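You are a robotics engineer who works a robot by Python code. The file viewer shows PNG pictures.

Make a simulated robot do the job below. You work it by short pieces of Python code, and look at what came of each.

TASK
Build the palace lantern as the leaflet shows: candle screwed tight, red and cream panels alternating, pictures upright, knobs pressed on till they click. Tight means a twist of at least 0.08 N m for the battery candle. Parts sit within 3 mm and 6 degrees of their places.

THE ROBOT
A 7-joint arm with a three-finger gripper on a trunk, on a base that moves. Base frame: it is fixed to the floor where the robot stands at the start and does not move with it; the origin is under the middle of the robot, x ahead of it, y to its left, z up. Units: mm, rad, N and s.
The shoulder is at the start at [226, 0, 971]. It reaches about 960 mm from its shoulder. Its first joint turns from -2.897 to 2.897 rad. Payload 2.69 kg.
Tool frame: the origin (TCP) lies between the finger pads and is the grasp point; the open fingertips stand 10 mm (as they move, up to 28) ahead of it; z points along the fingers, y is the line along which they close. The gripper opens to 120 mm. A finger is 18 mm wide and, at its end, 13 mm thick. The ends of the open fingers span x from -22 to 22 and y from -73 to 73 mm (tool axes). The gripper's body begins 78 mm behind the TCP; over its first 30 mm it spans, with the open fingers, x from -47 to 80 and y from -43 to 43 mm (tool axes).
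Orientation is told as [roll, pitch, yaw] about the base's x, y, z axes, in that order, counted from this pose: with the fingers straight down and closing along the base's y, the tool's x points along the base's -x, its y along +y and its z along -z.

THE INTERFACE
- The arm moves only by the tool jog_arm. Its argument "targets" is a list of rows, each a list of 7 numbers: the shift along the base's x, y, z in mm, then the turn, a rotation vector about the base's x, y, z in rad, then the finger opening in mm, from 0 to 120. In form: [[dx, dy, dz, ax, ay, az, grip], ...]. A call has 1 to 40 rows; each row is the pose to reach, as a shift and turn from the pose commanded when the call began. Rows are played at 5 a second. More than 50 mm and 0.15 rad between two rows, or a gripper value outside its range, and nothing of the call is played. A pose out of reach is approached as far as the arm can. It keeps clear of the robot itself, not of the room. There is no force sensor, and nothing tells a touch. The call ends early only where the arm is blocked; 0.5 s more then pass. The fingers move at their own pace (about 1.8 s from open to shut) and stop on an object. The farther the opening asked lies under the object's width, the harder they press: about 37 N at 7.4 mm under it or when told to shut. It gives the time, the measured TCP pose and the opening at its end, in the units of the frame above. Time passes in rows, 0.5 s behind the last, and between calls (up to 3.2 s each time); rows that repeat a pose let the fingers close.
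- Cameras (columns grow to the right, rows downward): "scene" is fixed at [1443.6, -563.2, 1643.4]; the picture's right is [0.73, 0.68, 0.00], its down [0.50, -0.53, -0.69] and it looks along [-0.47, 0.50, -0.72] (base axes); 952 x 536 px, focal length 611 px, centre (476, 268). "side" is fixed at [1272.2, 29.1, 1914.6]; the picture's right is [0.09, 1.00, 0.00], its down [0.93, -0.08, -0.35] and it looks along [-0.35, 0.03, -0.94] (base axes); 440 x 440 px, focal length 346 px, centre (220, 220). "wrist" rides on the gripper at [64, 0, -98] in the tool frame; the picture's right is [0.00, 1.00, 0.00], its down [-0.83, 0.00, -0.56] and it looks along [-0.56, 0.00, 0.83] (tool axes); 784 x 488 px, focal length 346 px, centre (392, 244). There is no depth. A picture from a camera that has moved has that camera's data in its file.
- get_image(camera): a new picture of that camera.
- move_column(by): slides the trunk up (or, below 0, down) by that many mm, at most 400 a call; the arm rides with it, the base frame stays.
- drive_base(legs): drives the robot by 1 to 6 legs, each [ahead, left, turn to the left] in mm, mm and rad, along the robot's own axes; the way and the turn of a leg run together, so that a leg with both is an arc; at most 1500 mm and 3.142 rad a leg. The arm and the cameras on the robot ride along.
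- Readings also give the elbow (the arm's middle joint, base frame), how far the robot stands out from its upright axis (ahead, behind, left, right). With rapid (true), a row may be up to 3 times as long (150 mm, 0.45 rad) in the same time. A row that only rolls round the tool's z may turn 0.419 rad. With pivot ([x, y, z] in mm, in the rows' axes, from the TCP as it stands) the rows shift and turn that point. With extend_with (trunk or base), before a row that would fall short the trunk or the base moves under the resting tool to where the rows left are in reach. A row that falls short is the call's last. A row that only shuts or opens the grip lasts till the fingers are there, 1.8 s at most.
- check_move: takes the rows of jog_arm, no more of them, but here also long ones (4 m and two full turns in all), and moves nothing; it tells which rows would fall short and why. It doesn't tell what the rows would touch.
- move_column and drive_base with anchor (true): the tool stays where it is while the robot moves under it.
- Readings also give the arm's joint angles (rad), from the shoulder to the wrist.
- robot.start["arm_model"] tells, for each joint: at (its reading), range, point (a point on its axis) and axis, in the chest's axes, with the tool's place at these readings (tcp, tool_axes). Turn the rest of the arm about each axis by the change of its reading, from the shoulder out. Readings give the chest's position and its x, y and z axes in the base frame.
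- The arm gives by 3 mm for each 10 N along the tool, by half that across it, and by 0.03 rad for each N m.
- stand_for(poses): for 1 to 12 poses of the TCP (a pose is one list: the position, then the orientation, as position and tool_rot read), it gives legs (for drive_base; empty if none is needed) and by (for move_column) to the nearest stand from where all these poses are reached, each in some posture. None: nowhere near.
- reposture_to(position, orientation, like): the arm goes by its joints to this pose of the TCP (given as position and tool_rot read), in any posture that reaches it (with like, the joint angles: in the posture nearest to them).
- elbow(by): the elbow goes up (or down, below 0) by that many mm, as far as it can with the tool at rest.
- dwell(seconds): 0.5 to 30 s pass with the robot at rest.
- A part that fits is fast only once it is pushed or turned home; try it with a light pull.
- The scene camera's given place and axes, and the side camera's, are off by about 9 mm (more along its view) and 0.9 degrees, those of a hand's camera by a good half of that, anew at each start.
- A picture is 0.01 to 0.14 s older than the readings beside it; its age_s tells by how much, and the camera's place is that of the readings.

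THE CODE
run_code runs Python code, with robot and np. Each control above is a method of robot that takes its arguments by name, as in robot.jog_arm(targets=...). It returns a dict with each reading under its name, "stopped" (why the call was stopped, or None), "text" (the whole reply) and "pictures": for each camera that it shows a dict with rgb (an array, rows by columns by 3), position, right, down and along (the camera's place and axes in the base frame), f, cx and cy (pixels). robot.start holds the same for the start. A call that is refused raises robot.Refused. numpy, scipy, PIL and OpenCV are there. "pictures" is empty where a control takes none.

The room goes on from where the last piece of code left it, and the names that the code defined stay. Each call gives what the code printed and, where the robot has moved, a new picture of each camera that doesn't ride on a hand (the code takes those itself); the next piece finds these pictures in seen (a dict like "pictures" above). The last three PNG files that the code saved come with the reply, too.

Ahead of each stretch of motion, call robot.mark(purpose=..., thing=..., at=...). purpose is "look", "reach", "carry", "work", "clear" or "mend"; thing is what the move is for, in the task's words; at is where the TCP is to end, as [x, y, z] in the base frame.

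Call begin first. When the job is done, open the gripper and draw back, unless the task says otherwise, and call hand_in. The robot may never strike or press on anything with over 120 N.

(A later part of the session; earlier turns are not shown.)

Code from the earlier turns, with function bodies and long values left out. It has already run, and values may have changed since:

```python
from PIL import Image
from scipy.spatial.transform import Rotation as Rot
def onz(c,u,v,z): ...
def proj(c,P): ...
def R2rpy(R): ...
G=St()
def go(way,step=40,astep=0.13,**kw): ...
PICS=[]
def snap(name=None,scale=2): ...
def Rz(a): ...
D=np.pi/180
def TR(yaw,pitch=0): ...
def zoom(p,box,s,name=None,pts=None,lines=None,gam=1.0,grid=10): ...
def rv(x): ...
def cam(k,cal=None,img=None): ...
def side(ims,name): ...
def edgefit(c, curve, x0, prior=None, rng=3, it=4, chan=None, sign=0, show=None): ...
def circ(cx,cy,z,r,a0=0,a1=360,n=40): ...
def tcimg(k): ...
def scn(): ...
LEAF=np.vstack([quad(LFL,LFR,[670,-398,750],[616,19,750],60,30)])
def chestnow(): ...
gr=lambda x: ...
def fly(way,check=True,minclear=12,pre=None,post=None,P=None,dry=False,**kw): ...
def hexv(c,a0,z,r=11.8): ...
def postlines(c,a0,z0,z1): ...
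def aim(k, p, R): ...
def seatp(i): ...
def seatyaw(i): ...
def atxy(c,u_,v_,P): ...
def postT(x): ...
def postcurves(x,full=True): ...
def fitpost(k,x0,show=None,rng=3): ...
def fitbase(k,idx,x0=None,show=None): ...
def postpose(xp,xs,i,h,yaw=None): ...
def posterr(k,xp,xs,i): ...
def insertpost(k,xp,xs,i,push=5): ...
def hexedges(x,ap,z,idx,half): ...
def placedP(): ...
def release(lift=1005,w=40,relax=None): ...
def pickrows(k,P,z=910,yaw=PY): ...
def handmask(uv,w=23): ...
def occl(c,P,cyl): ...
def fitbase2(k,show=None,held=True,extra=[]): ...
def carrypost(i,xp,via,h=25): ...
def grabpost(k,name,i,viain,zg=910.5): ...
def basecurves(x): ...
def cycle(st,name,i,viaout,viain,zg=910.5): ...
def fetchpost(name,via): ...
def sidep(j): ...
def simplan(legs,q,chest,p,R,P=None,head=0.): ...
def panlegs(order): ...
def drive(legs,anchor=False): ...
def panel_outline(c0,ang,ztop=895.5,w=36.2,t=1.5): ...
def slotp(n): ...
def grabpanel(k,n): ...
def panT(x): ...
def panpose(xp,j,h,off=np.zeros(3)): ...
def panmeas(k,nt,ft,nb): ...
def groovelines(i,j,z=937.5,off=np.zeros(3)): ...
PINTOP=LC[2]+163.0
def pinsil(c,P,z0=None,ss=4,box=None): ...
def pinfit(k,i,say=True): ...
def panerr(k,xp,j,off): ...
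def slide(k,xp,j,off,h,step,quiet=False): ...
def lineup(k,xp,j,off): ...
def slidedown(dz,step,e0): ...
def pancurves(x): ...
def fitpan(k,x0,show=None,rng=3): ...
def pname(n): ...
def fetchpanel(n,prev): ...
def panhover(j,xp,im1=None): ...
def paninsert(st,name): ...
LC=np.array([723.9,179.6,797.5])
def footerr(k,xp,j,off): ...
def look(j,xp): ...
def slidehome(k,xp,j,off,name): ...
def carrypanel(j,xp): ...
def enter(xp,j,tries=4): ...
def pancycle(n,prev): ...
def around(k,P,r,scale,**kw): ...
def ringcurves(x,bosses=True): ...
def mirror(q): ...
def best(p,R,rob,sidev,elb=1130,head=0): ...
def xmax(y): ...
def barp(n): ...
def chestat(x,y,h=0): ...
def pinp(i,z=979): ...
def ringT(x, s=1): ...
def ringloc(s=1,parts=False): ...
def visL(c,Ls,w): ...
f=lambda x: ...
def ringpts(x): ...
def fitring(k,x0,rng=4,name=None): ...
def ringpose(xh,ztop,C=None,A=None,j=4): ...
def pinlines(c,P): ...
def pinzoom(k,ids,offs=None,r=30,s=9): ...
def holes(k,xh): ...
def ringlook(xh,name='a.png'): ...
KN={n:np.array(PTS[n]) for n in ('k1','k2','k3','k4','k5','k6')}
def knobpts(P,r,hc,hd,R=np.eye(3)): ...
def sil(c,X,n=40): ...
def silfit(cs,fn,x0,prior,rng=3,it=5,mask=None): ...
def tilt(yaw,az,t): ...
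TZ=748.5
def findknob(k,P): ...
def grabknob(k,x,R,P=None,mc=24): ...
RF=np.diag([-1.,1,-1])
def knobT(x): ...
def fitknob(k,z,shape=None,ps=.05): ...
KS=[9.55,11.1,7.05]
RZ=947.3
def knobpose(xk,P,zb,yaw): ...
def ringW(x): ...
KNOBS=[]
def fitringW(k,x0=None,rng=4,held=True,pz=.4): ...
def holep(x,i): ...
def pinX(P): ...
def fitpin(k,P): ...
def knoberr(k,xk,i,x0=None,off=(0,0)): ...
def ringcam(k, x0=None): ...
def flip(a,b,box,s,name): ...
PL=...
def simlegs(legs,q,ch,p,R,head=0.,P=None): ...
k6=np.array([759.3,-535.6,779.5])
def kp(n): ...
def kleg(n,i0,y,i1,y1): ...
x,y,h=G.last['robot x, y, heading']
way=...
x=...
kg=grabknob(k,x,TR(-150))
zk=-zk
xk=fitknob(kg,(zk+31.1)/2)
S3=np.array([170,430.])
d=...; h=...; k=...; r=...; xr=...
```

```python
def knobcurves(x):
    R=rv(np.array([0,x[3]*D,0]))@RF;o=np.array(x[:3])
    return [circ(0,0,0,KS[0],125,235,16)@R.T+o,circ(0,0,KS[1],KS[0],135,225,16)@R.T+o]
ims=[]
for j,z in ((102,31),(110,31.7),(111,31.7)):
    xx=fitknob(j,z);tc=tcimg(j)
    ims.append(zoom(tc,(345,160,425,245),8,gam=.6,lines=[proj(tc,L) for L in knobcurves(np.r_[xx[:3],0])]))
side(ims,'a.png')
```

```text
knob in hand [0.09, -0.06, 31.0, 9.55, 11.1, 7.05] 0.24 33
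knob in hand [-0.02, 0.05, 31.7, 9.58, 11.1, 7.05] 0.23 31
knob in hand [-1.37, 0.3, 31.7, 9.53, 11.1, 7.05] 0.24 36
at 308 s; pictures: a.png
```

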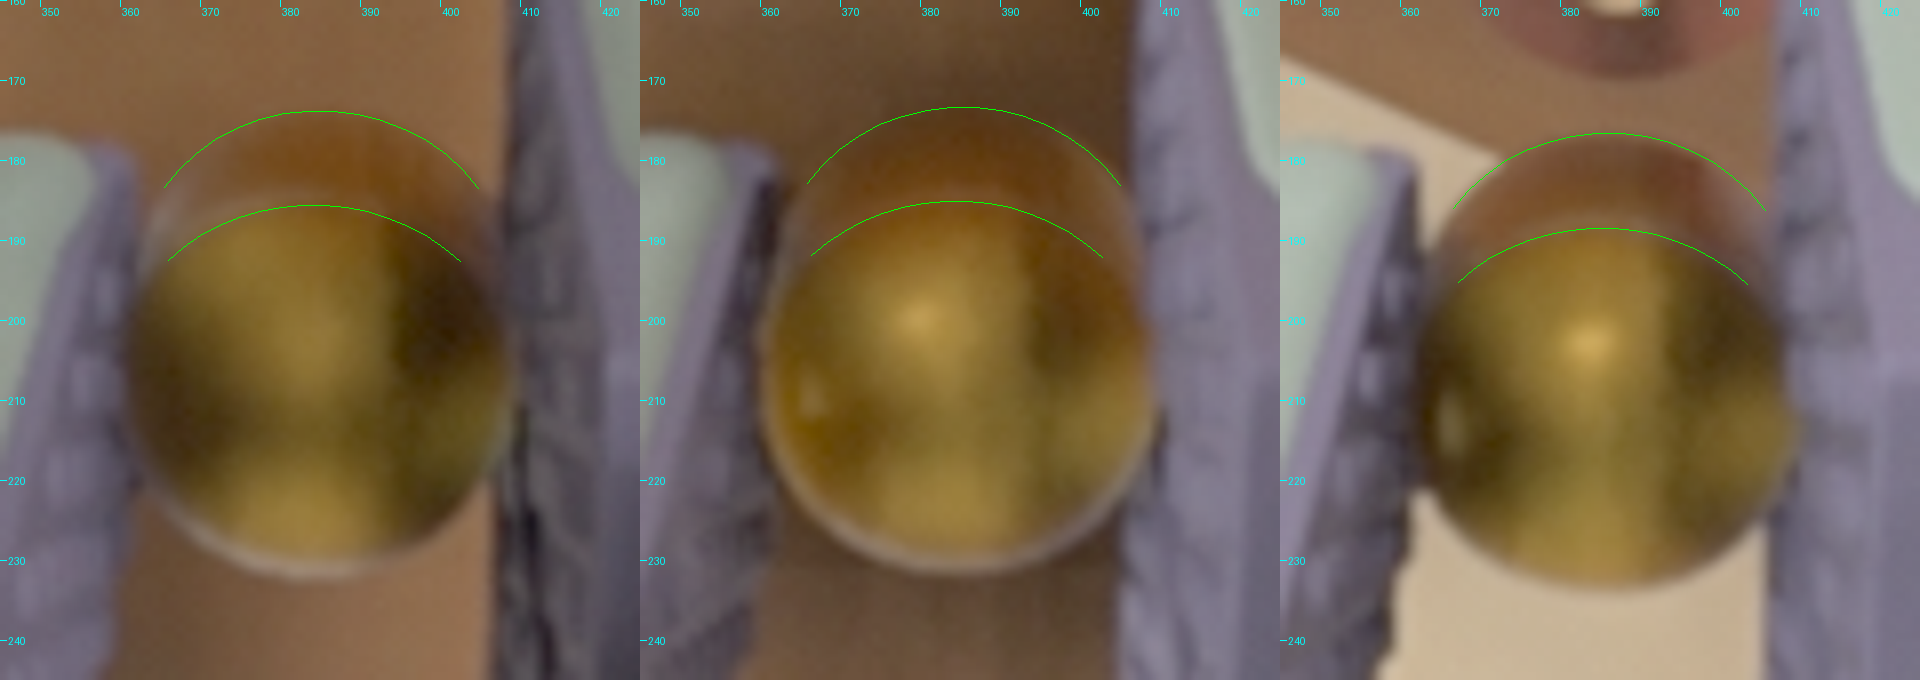

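```python
def ring6(k,i,x0=None):
    # ring with tilt: height of boss i under the tool
    x=fitringW(k,x0,pz=3);c=cam(k);M=[np.array([onz(c,a,b,x[2]) for a,b in u]) for u in G.rl];C=x[:3]
    def f(y):
        Rr=rv(np.array([y[3],y[4],y[5]])*D);return [(L-C)@Rr.T+C+y[:3] for L in M]
    y,e,n=edgefit(c,f,np.zeros(6),prior=[4,4,4,3,3,2],rng=3,it=5)
    b=(holep(x,i)-C)@rv(y[3:]*D).T+C+y[:3];t=(b-c['tp'])@c['tR']
    print('boss in tool',t.round(1),'tilt',y[3:5].round(2),e);return t
def placeknob(k,i,xk,yaw,xr):
    p,R0_=aim(k,*knobpose(xk,holep(xr,i),PINTOP+4,yaw))
    R=rv(Rot.from_matrix(R0_@G.R.T).as_rotvec()*[.6,.6,1])@G.R;p=p+(R0_-R)@xk[:3]
    go([(p+[0,0,9],R,None,24),(p,R,None,9)])
    for t in range(3):
        snap();k=len(PICS)-1;x2=fitknob(k,xk[2]);xk=np.r_[(x2[:2]*.7+xk[:2]*.3),xk[2]];d,xr=knoberr(k,xk,i)
        if np.hypot(*d[:2])<1.0: break
        if t==2 or np.hypot(*d[:2])>4: G.imr.save('a.png');print('not lined up');return None
        go([(G.p-np.r_[d[:2]*.85,max(0,d[2]-15.5)],None,None,4)])
    im0=G.imr;e0=cam(k)['tp']-G.p;G.e0=e0
    robot.mark(purpose='work',thing='knob',at=[*map(float,seatp(i)[:2]),float(RZ+xk[2])])
    go([(G.p-np.r_[d[:2]*.7,d[2]-6],None,None,4)]);g=(G.mp-G.p-e0);print('give',g.round(1))
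    if g[2]>2.6: snap();knoberr(len(PICS)-1,xk,i);side([im0,G.imr],'a.png');print('blocked');return None
    go([(G.p-[0,0,14],None,None,3.6)]);snap();kp=len(PICS)-1;print('give',(cam(kp)['tp']-G.p-e0).round(1),G.w)
    d,xr=knoberr(kp,xk,i);im1=G.imr;fitknob(kp,xk[2]);t1=ring6(kp,i);s1=scn();g=cam(kp)['tp'][2]-G.p[2]-e0[2]
    go([(G.p+[0,0,np.clip(g,6,9)+3.8],None,None,4.2)]);snap();k=len(PICS)-1;print('give',(cam(k)['tp']-G.p-e0).round(1),G.w,'rise %.1f'%(cam(k)['tp'][2]-cam(kp)['tp'][2]))
    t2=ring6(k,i);s2=scn();print('boss fell behind by %.1f'%(t2[2]-t1[2]))
    flip(kp,k,(100,0,684,300),3,'b.png')
    A,B=[np.array(zoom(s,(410,80,540,240),7,gam=.7,grid=0).convert('L')) for s in (s1,s2)];side([im1,Image.fromarray(np.dstack([A,B,B]))],'a.png')
    return True
xk=np.array([-1.3,0.25,31.6])
print(placeknob(111,4,xk,-145.6,xr))
```

```text
t 309.3 pos [655.5, 132.3, 995.7] rot [0.004, 0.005, -2.542] w 17.8 meas-cmd [-1.1  0.5  2.2] [-0.000 -0.010 -0.001] q [1.927, 1.833, -1.166, 2.037, -1.147, 1.789, -0.403] elb [308.9, 95.0, 1139.1] stop None
pic 112
knob in hand [-1.23, 0.3, 31.6, 9.54, 11.1, 7.05] 0.15 31
ring [-0.14, 0.05, -0.96, 0.3] 0.47 73
knob bottom - hole [ 0.1 -0.1 17.3]
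t 310.4 pos [654.4, 131.2, 985.5] rot [0.004, 0.005, -2.543] w 17.8 meas-cmd [-2.1 -0.6  3.3] [-0.000 -0.010 -0.002] q [1.93, 1.817, -1.185, 2.056, -1.164, 1.775, -0.398] elb [304.9, 95.3, 1134.3] stop None
give [-0.6 -0.3  1.1]
t 311.3 pos [654.9, 132.7, 978.4] rot [0.002, 0.008, -2.543] w 17.8 meas-cmd [-1.6  0.9 10.2] [0.003 -0.012 -0.002] q [1.93, 1.806, -1.197, 2.065, -1.178, 1.766, -0.398] elb [303.0, 93.9, 1125.5] stop None
pic 113
give [-1.2  1.2  7.8] 17.8
ring [-0.41, 1.68, -0.42, 0.29] 0.49 65
knob bottom - hole [-0.8 -0.4 -0.4]
knob in hand [-1.29, 0.36, 31.6, 9.53, 11.1, 7.05] 0.24 33
ring [-0.47, 1.7, -0.54, 0.28] 0.48 65
boss in tool [-0.5  0.5 31.9] tilt [0.4 0.1] 0.41
t 312.3 pos [655.7, 131.3, 980.7] rot [0.002, 0.005, -2.543] w 17.8 meas-cmd [-0.8 -0.5  0.9] [0.001 -0.009 -0.002] q [1.93, 1.813, -1.19, 2.058, -1.169, 1.773, -0.398] elb [304.8, 94.0, 1130.0] stop None
pic 114
give [-0.1  0.3 -0.4] 17.8 rise 3.4
ring [-0.02, 1.43, 2.29, 0.81] 0.3 57
boss in tool [-0.5  0.7 32.5] tilt [1.6 0.5] 0.27
boss fell behind by 0.6
True
at 312 s; pictures: scene, side, b.png, a.png
```

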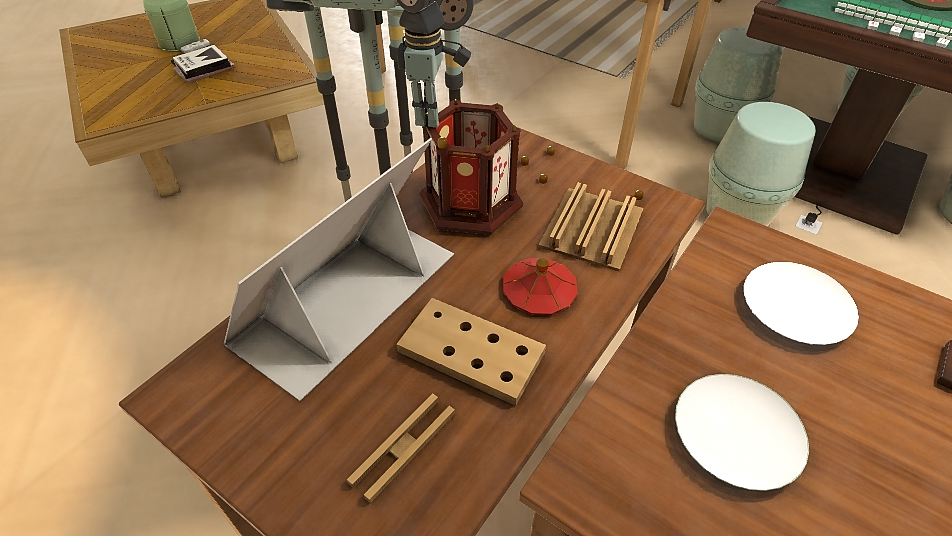

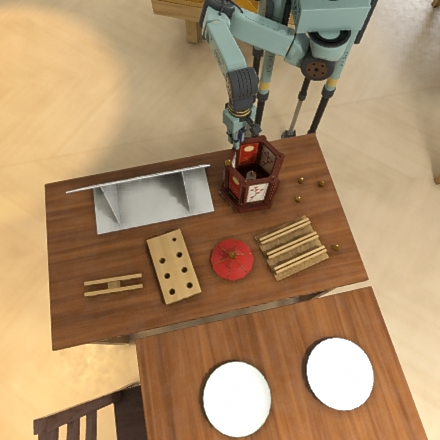

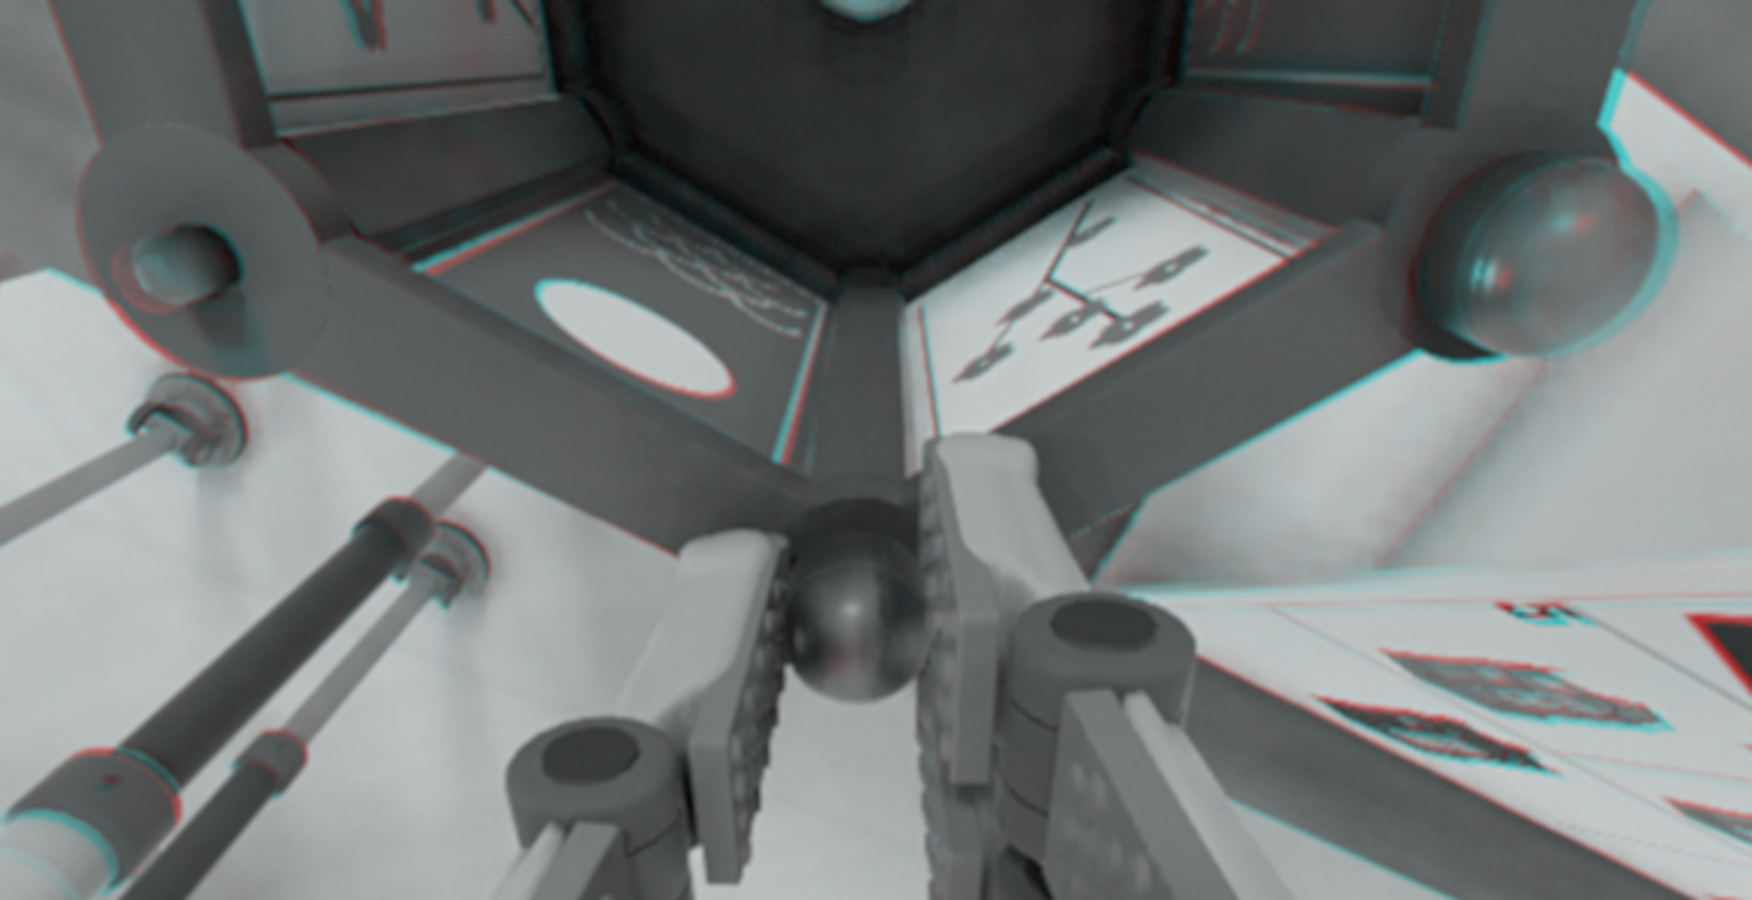

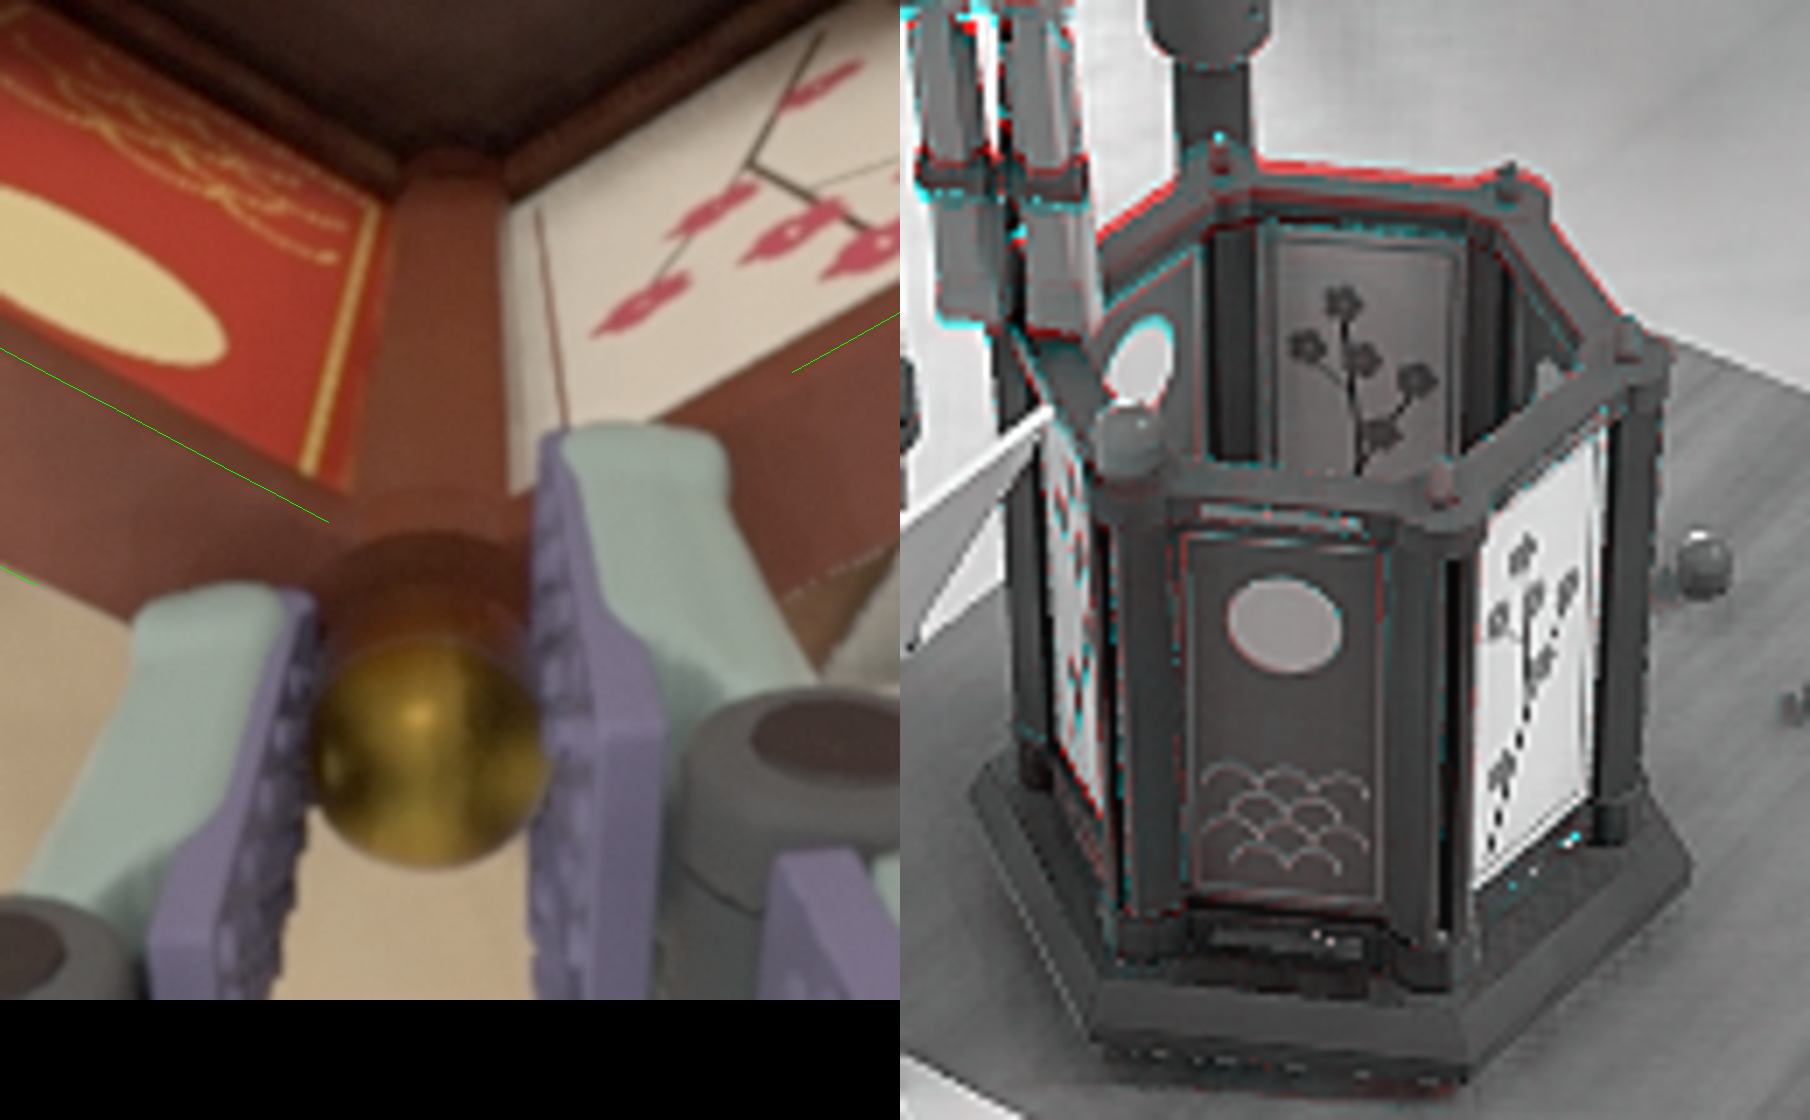

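```python
ch,hd=chestnow();q=np.array(G.last['joint angles'])
def toknob(n,a,y,y0):
    P=kp(n);u=(P[:2]-LC[:2])/np.linalg.norm(P[:2]-LC[:2])
    return [(np.r_[a[:2],1018],None,None,25),(np.r_[P[:2]+u*5-(P[:2]-a[:2])*.12,1012],TR(y0*.25+y*.75),None,60),(P+[0,0,115],TR(y),None,30),(P+[0,0,62],TR(y),32)]
def topin(n,i,y,y0):
    P=kp(n);b=pinp(i)
    return [(P+[0,0,110],None,None,30),(np.r_[P[:2]*.95+b[:2]*.05,1025],TR(y0*.65+y*.35),None,60),(b+[0,0,62],TR(y),None,15),(b+[0,0,48],TR(y),None)]
for Y in ([-145,-145,-145,-115,-135,-115,-115,-85],[-175,-145,-175,-115,-175,-115,-160,-85],[-145,-145,-145,-145,-205,-145,-205,-85]):
    legs=[];i0=4;y0=-145
    for (n,i),yk,yp in zip((('k1',3),('k2',2),('k3',1),('k4',0)),Y[::2],Y[1::2]):
        legs+=[(n,toknob(n,pinp(i0),yk,y0)+[(kp(n),None,None)]),('p%d'%i,topin(n,i,yp,yk)+[(pinp(i),None,None)])];i0=i;y0=yp
    print(Y,simlegs(legs,q,ch,G.p,G.R,hd)[0])
zoom(cam(47),(0,0,784,488),2,'a.png',gam=.7,grid=0,pts=[proj(cam(47),KN['k4'][None])[0]])
c=cam('sc');zoom(scn(),(520,160,680,290),8,'b.png',gam=.7)
```

```text
[-145, -145, -145, -115, -135, -115, -115, -85] ['k1:f36/0.14(j4)e1079', 'p3:f43/0.14(j4)e1148', 'k2:f43/0.19(j4)e1078', 'p2:f50/0.17(j6)e1147', 'k3:f20/0.21(j2)e1067', 'p1:f28/0.18(j6)e1147', 'k4:e20/0.22(j2)e1051', 'p0:e25/0.18(j6)e1146']
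[-175, -145, -175, -115, -175, -115, -160, -85] ['k1:f39/0.14(j4)e1087', 'p3:f46/0.14(j4)e1147', 'k2:f46/0.18(j2)e1085', 'p2:f53/0.17(j6)e1147', 'k3:f21/0.22(j2)e1071', 'p1:f29/0.18(j6)e1147', 'k4:e23/0.21(j2)e1055', 'p0:e28/0.17(j6)e1146']
[-145, -145, -145, -145, -205, -145, -205, -85] ['k1:f36/0.14(j4)e1079', 'p3:f43/0.14(j4)e1148', 'k2:f43/0.19(j4)e1078', 'p2:f50/0.18(j6)e1148', 'k3:f21/0.22(j2)e1071', 'p1:f29/0.18(j6)e1147', 'k4:e24/0.21(j2)e1056', 'p0:e29/0.17(j6)e1146']
at 312 s; pictures: a.png, b.png
```

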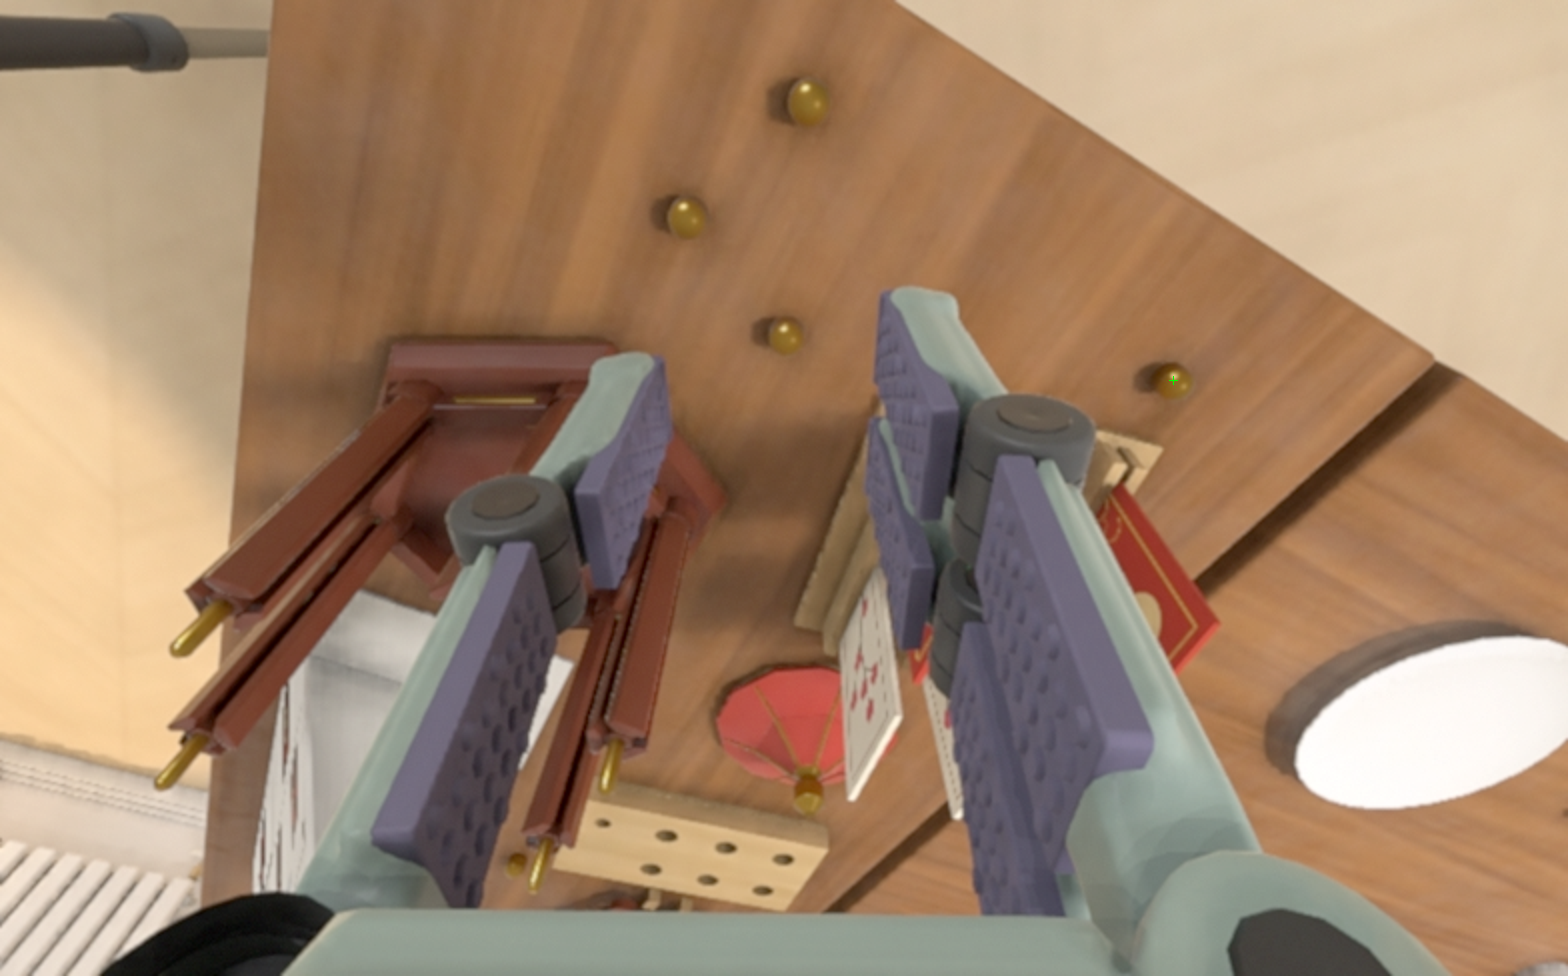

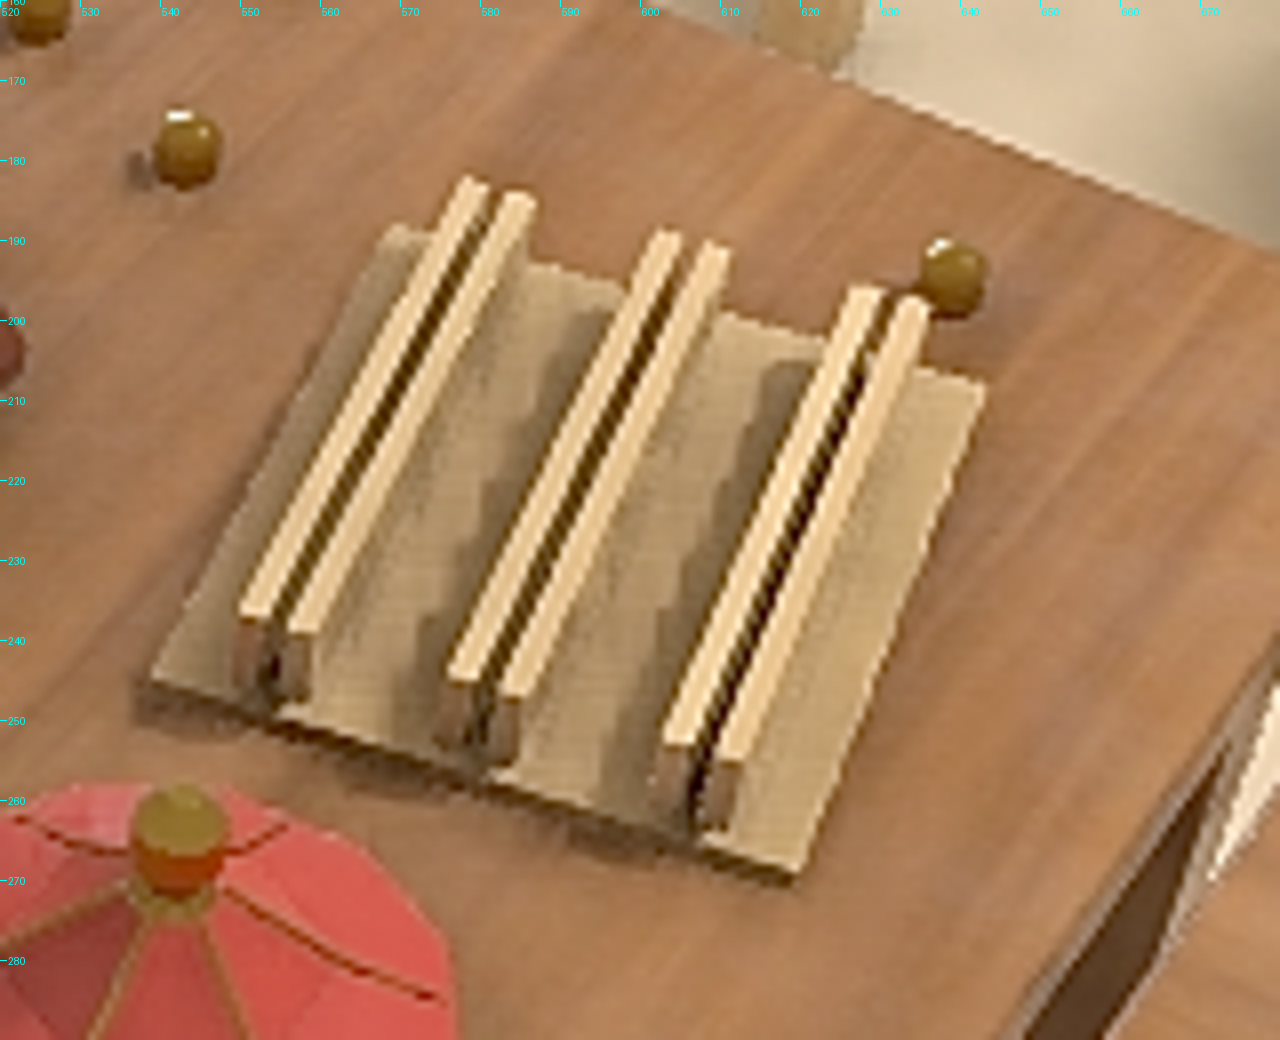

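```python
def letgo(i):
    go([(G.p-[0,0,6.5],None,None,3.3)]);print('give',(G.mp-G.p-G.e0).round(1));KNOBS.append(i)
    pre,p1=release(w=31);pre=[(np.r_[p1[:2],G.mp[2]-G.e0[2]-0.5],R_,g_) for _,R_,g_ in pre]
    robot.mark(purpose='clear',thing='knob',at=[float(p1[0]),float(p1[1]),1010])
    return fly([(np.r_[p1[:2],1004],None,None)],pre=pre,step=28,P=LEAF,minclear=8)
def fetchknob(n,y):
    robot.mark(purpose='reach',thing='knob',at=list(map(float,kp(n))))
    if fly(toknob(n,G.p,y,R2rpy(G.R)[2]/D),P=PL,minclear=9) is None: return None
    snap();k=len(PICS)-1;return k,findknob(k,kp(n))
def bringknob(n,k,x,i,yk,yp,mc=25):
    kg=grabknob(k,x,TR(yk),P=PL,mc=mc)
    if kg is None: return None
    zk=cam(kg)['tp'][2]-TZ;xk=fitknob(kg,(zk+31.1)/2);im=G.imk
    if not(17.3<G.w<20.5 and abs(xk[0])<2.5): im.save('a.png');print('grip?');return None
    robot.mark(purpose='carry',thing='knob',at=[*map(float,seatp(i)[:2]),979])
    if fly(topin(n,i,yp,yk),P=PL,minclear=22) is None: return None
    snap();k=len(PICS)-1;xr=fitringW(k);xk=fitknob(k,xk[2])[:3]
    zoom(cam(k),(0,0,784,400),2,'c.png',lines=G.rl,gam=.7,grid=0)
    return k,xk,xr
if letgo(4):
    o=fetchknob('k1',-145)
    if o:
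        o2=bringknob('k1',*o,3,-145,-145)
        if o2: print(placeknob(o2[0],3,o2[1],-145,o2[2]))
```

```text
t 312.9 pos [655.2, 130.9, 976.5] rot [0.002, 0.005, -2.543] w 17.8 meas-cmd [-1.3 -0.9  3.2] [0.001 -0.009 -0.002] q [1.93, 1.808, -1.197, 2.065, -1.178, 1.768, -0.396] elb [303.8, 91.9, 1125.3] stop None
give [ 0.2 -0.6  0.9]
clear {'upper': 401, 'elbow': 381, 'fore': 198, 'wrist': 117, 'hand': 74} limit margins [0.92, 0.26, 1.34, 0.5, 1.69, 0.25, 2.57] end q [1.94, 1.9, -1.19, 2.02, -1.1, 1.75, -0.43] elbow [ 305.  105. 1161.]
t 314.5 pos [654.8, 132.5, 1006.8] rot [0.004, 0.005, -2.543] w 30.7 meas-cmd [-1.7  0.7  2.8] [-0.000 -0.010 -0.002] q [1.923, 1.845, -1.145, 2.021, -1.127, 1.806, -0.405] elb [307.4, 97.0, 1142.7] stop None
clear {'upper': 162, 'elbow': 131, 'fore': 85, 'wrist': 48, 'hand': 13} limit margins [0.94, 0.22, 1.07, 0.15, 1.49, 0.22, 2.6] end q [1.39, 1.78, -1.49, 2.42, -1.37, 1.46, 0.4] elbow [ 495.   87. 1108.]
t 317.4 pos [715.9, 373.0, 843.0] rot [0.003, 0.004, -2.533] w 30.7 meas-cmd [0.9 0.3 1.5] [-0.000 -0.005 -0.002] q [1.395, 1.848, -1.504, 2.417, -1.34, 1.405, 0.387] elb [492.4, 92.0, 1132.9] stop None
pic 115
knob [714.9 373.4   9.6  11.2   7.1] 0.21 40
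clear {'upper': 147, 'elbow': 118, 'fore': 40, 'wrist': 46, 'hand': 33} limit margins [1.48, 0.33, 0.85, 0.14, 1.33, 0.62, 2.57] end q [1.34, 1.79, -1.71, 2.42, -1.53, 1.32, 0.43] elbow [ 510.   89. 1102.]
t 319.2 pos [713.9, 372.1, 779.2] rot [0.003, 0.002, -2.533] w 18.4 meas-cmd [-0.8 -1.   2. ] [-0.001 -0.008 -0.002] q [1.351, 1.785, -1.698, 2.431, -1.527, 1.326, 0.435] elb [505.7, 89.2, 1101.6] stop None
pic 116
knob in hand [-0.04, 0.16, 31.31, 9.56, 11.1, 7.05] 0.23 37
clear {'upper': 153, 'elbow': 123, 'fore': 49, 'wrist': 47, 'hand': 33} limit margins [0.96, 0.24, 0.89, 0.14, 1.36, 0.17, 2.57] end q [1.9, 1.9, -1.03, 2.17, -0.98, 1.79, -0.19] elbow [ 318.  102. 1165.]
t 322.1 pos [645.0, 215.7, 1030.1] rot [0.004, 0.007, -2.533] w 18.4 meas-cmd [-1.9  0.1  3.1] [0.001 -0.008 -0.002] q [1.895, 1.887, -1.014, 2.171, -0.983, 1.806, -0.187] elb [316.8, 98.0, 1160.2] stop None
pic 117
ring [-0.93, 0.28, -0.92, 0.36] 0.26 91
knob in hand [0.18, 0.21, 31.31, 9.42, 11.09, 7.05] 0.19 38
t 323.1 pos [645.8, 216.0, 994.4] rot [0.004, 0.007, -2.533] w 18.4 meas-cmd [-1.9  0.8  1.8] [0.001 -0.013 -0.003] q [1.901, 1.841, -1.077, 2.232, -1.047, 1.759, -0.173] elb [313.9, 95.3, 1142.5] stop None
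pic 118
knob in hand [0.29, 0.27, 31.31, 9.51, 11.09, 7.05] 0.27 36
ring [-0.94, 0.22, -1.74, 0.39] 0.26 77
knob bottom - hole [ 0.1  0.7 17.1]
t 324.1 pos [645.1, 215.0, 984.9] rot [0.004, 0.007, -2.533] w 18.4 meas-cmd [-2.5  0.3  3.4] [0.001 -0.013 -0.003] q [1.904, 1.827, -1.098, 2.251, -1.068, 1.747, -0.171] elb [313.0, 94.2, 1138.5] stop None
give [-0.1 -0.5  1.2]
t 325.1 pos [645.3, 215.9, 978.4] rot [0.005, 0.006, -2.537] w 18.4 meas-cmd [-2.3  1.2 10.9] [0.000 -0.012 -0.007] q [1.906, 1.831, -1.122, 2.26, -1.084, 1.726, -0.168] elb [312.6, 92.2, 1138.5] stop None
pic 119
give [0.6 0.4 8.4] 18.4
ring [-0.42, 0.48, -1.65, 0.3] 0.29 59
knob bottom - hole [0.  0.2 0.3]
knob in hand [-0.41, 0.24, 31.31, 9.55, 11.1, 7.05] 0.24 30
ring [-0.45, 0.46, -1.69, 0.34] 0.31 59
boss in tool [-1.5  0.7 32.3] tilt [ 1.  -0.9] 0.29
t 326.0 pos [647.3, 214.4, 981.7] rot [0.002, -0.002, -2.534] w 18.4 meas-cmd [-0.3 -0.3  2. ] [-0.002 -0.004 -0.004] q [1.901, 1.838, -1.115, 2.25, -1.073, 1.737, -0.173] elb [314.9, 95.0, 1141.4] stop None
pic 120
give [ 1.8 -1.   0.1] 18.4 rise 3.9
ring [0.61, -0.41, -0.05, 0.43] 0.41 59
boss in tool [-0.7  0.3 31.9] tilt [ 1.9 -0.1] 0.25
boss fell behind by -0.3
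True
at 326 s; pictures: scene, side, c.png, b.png, a.png
```

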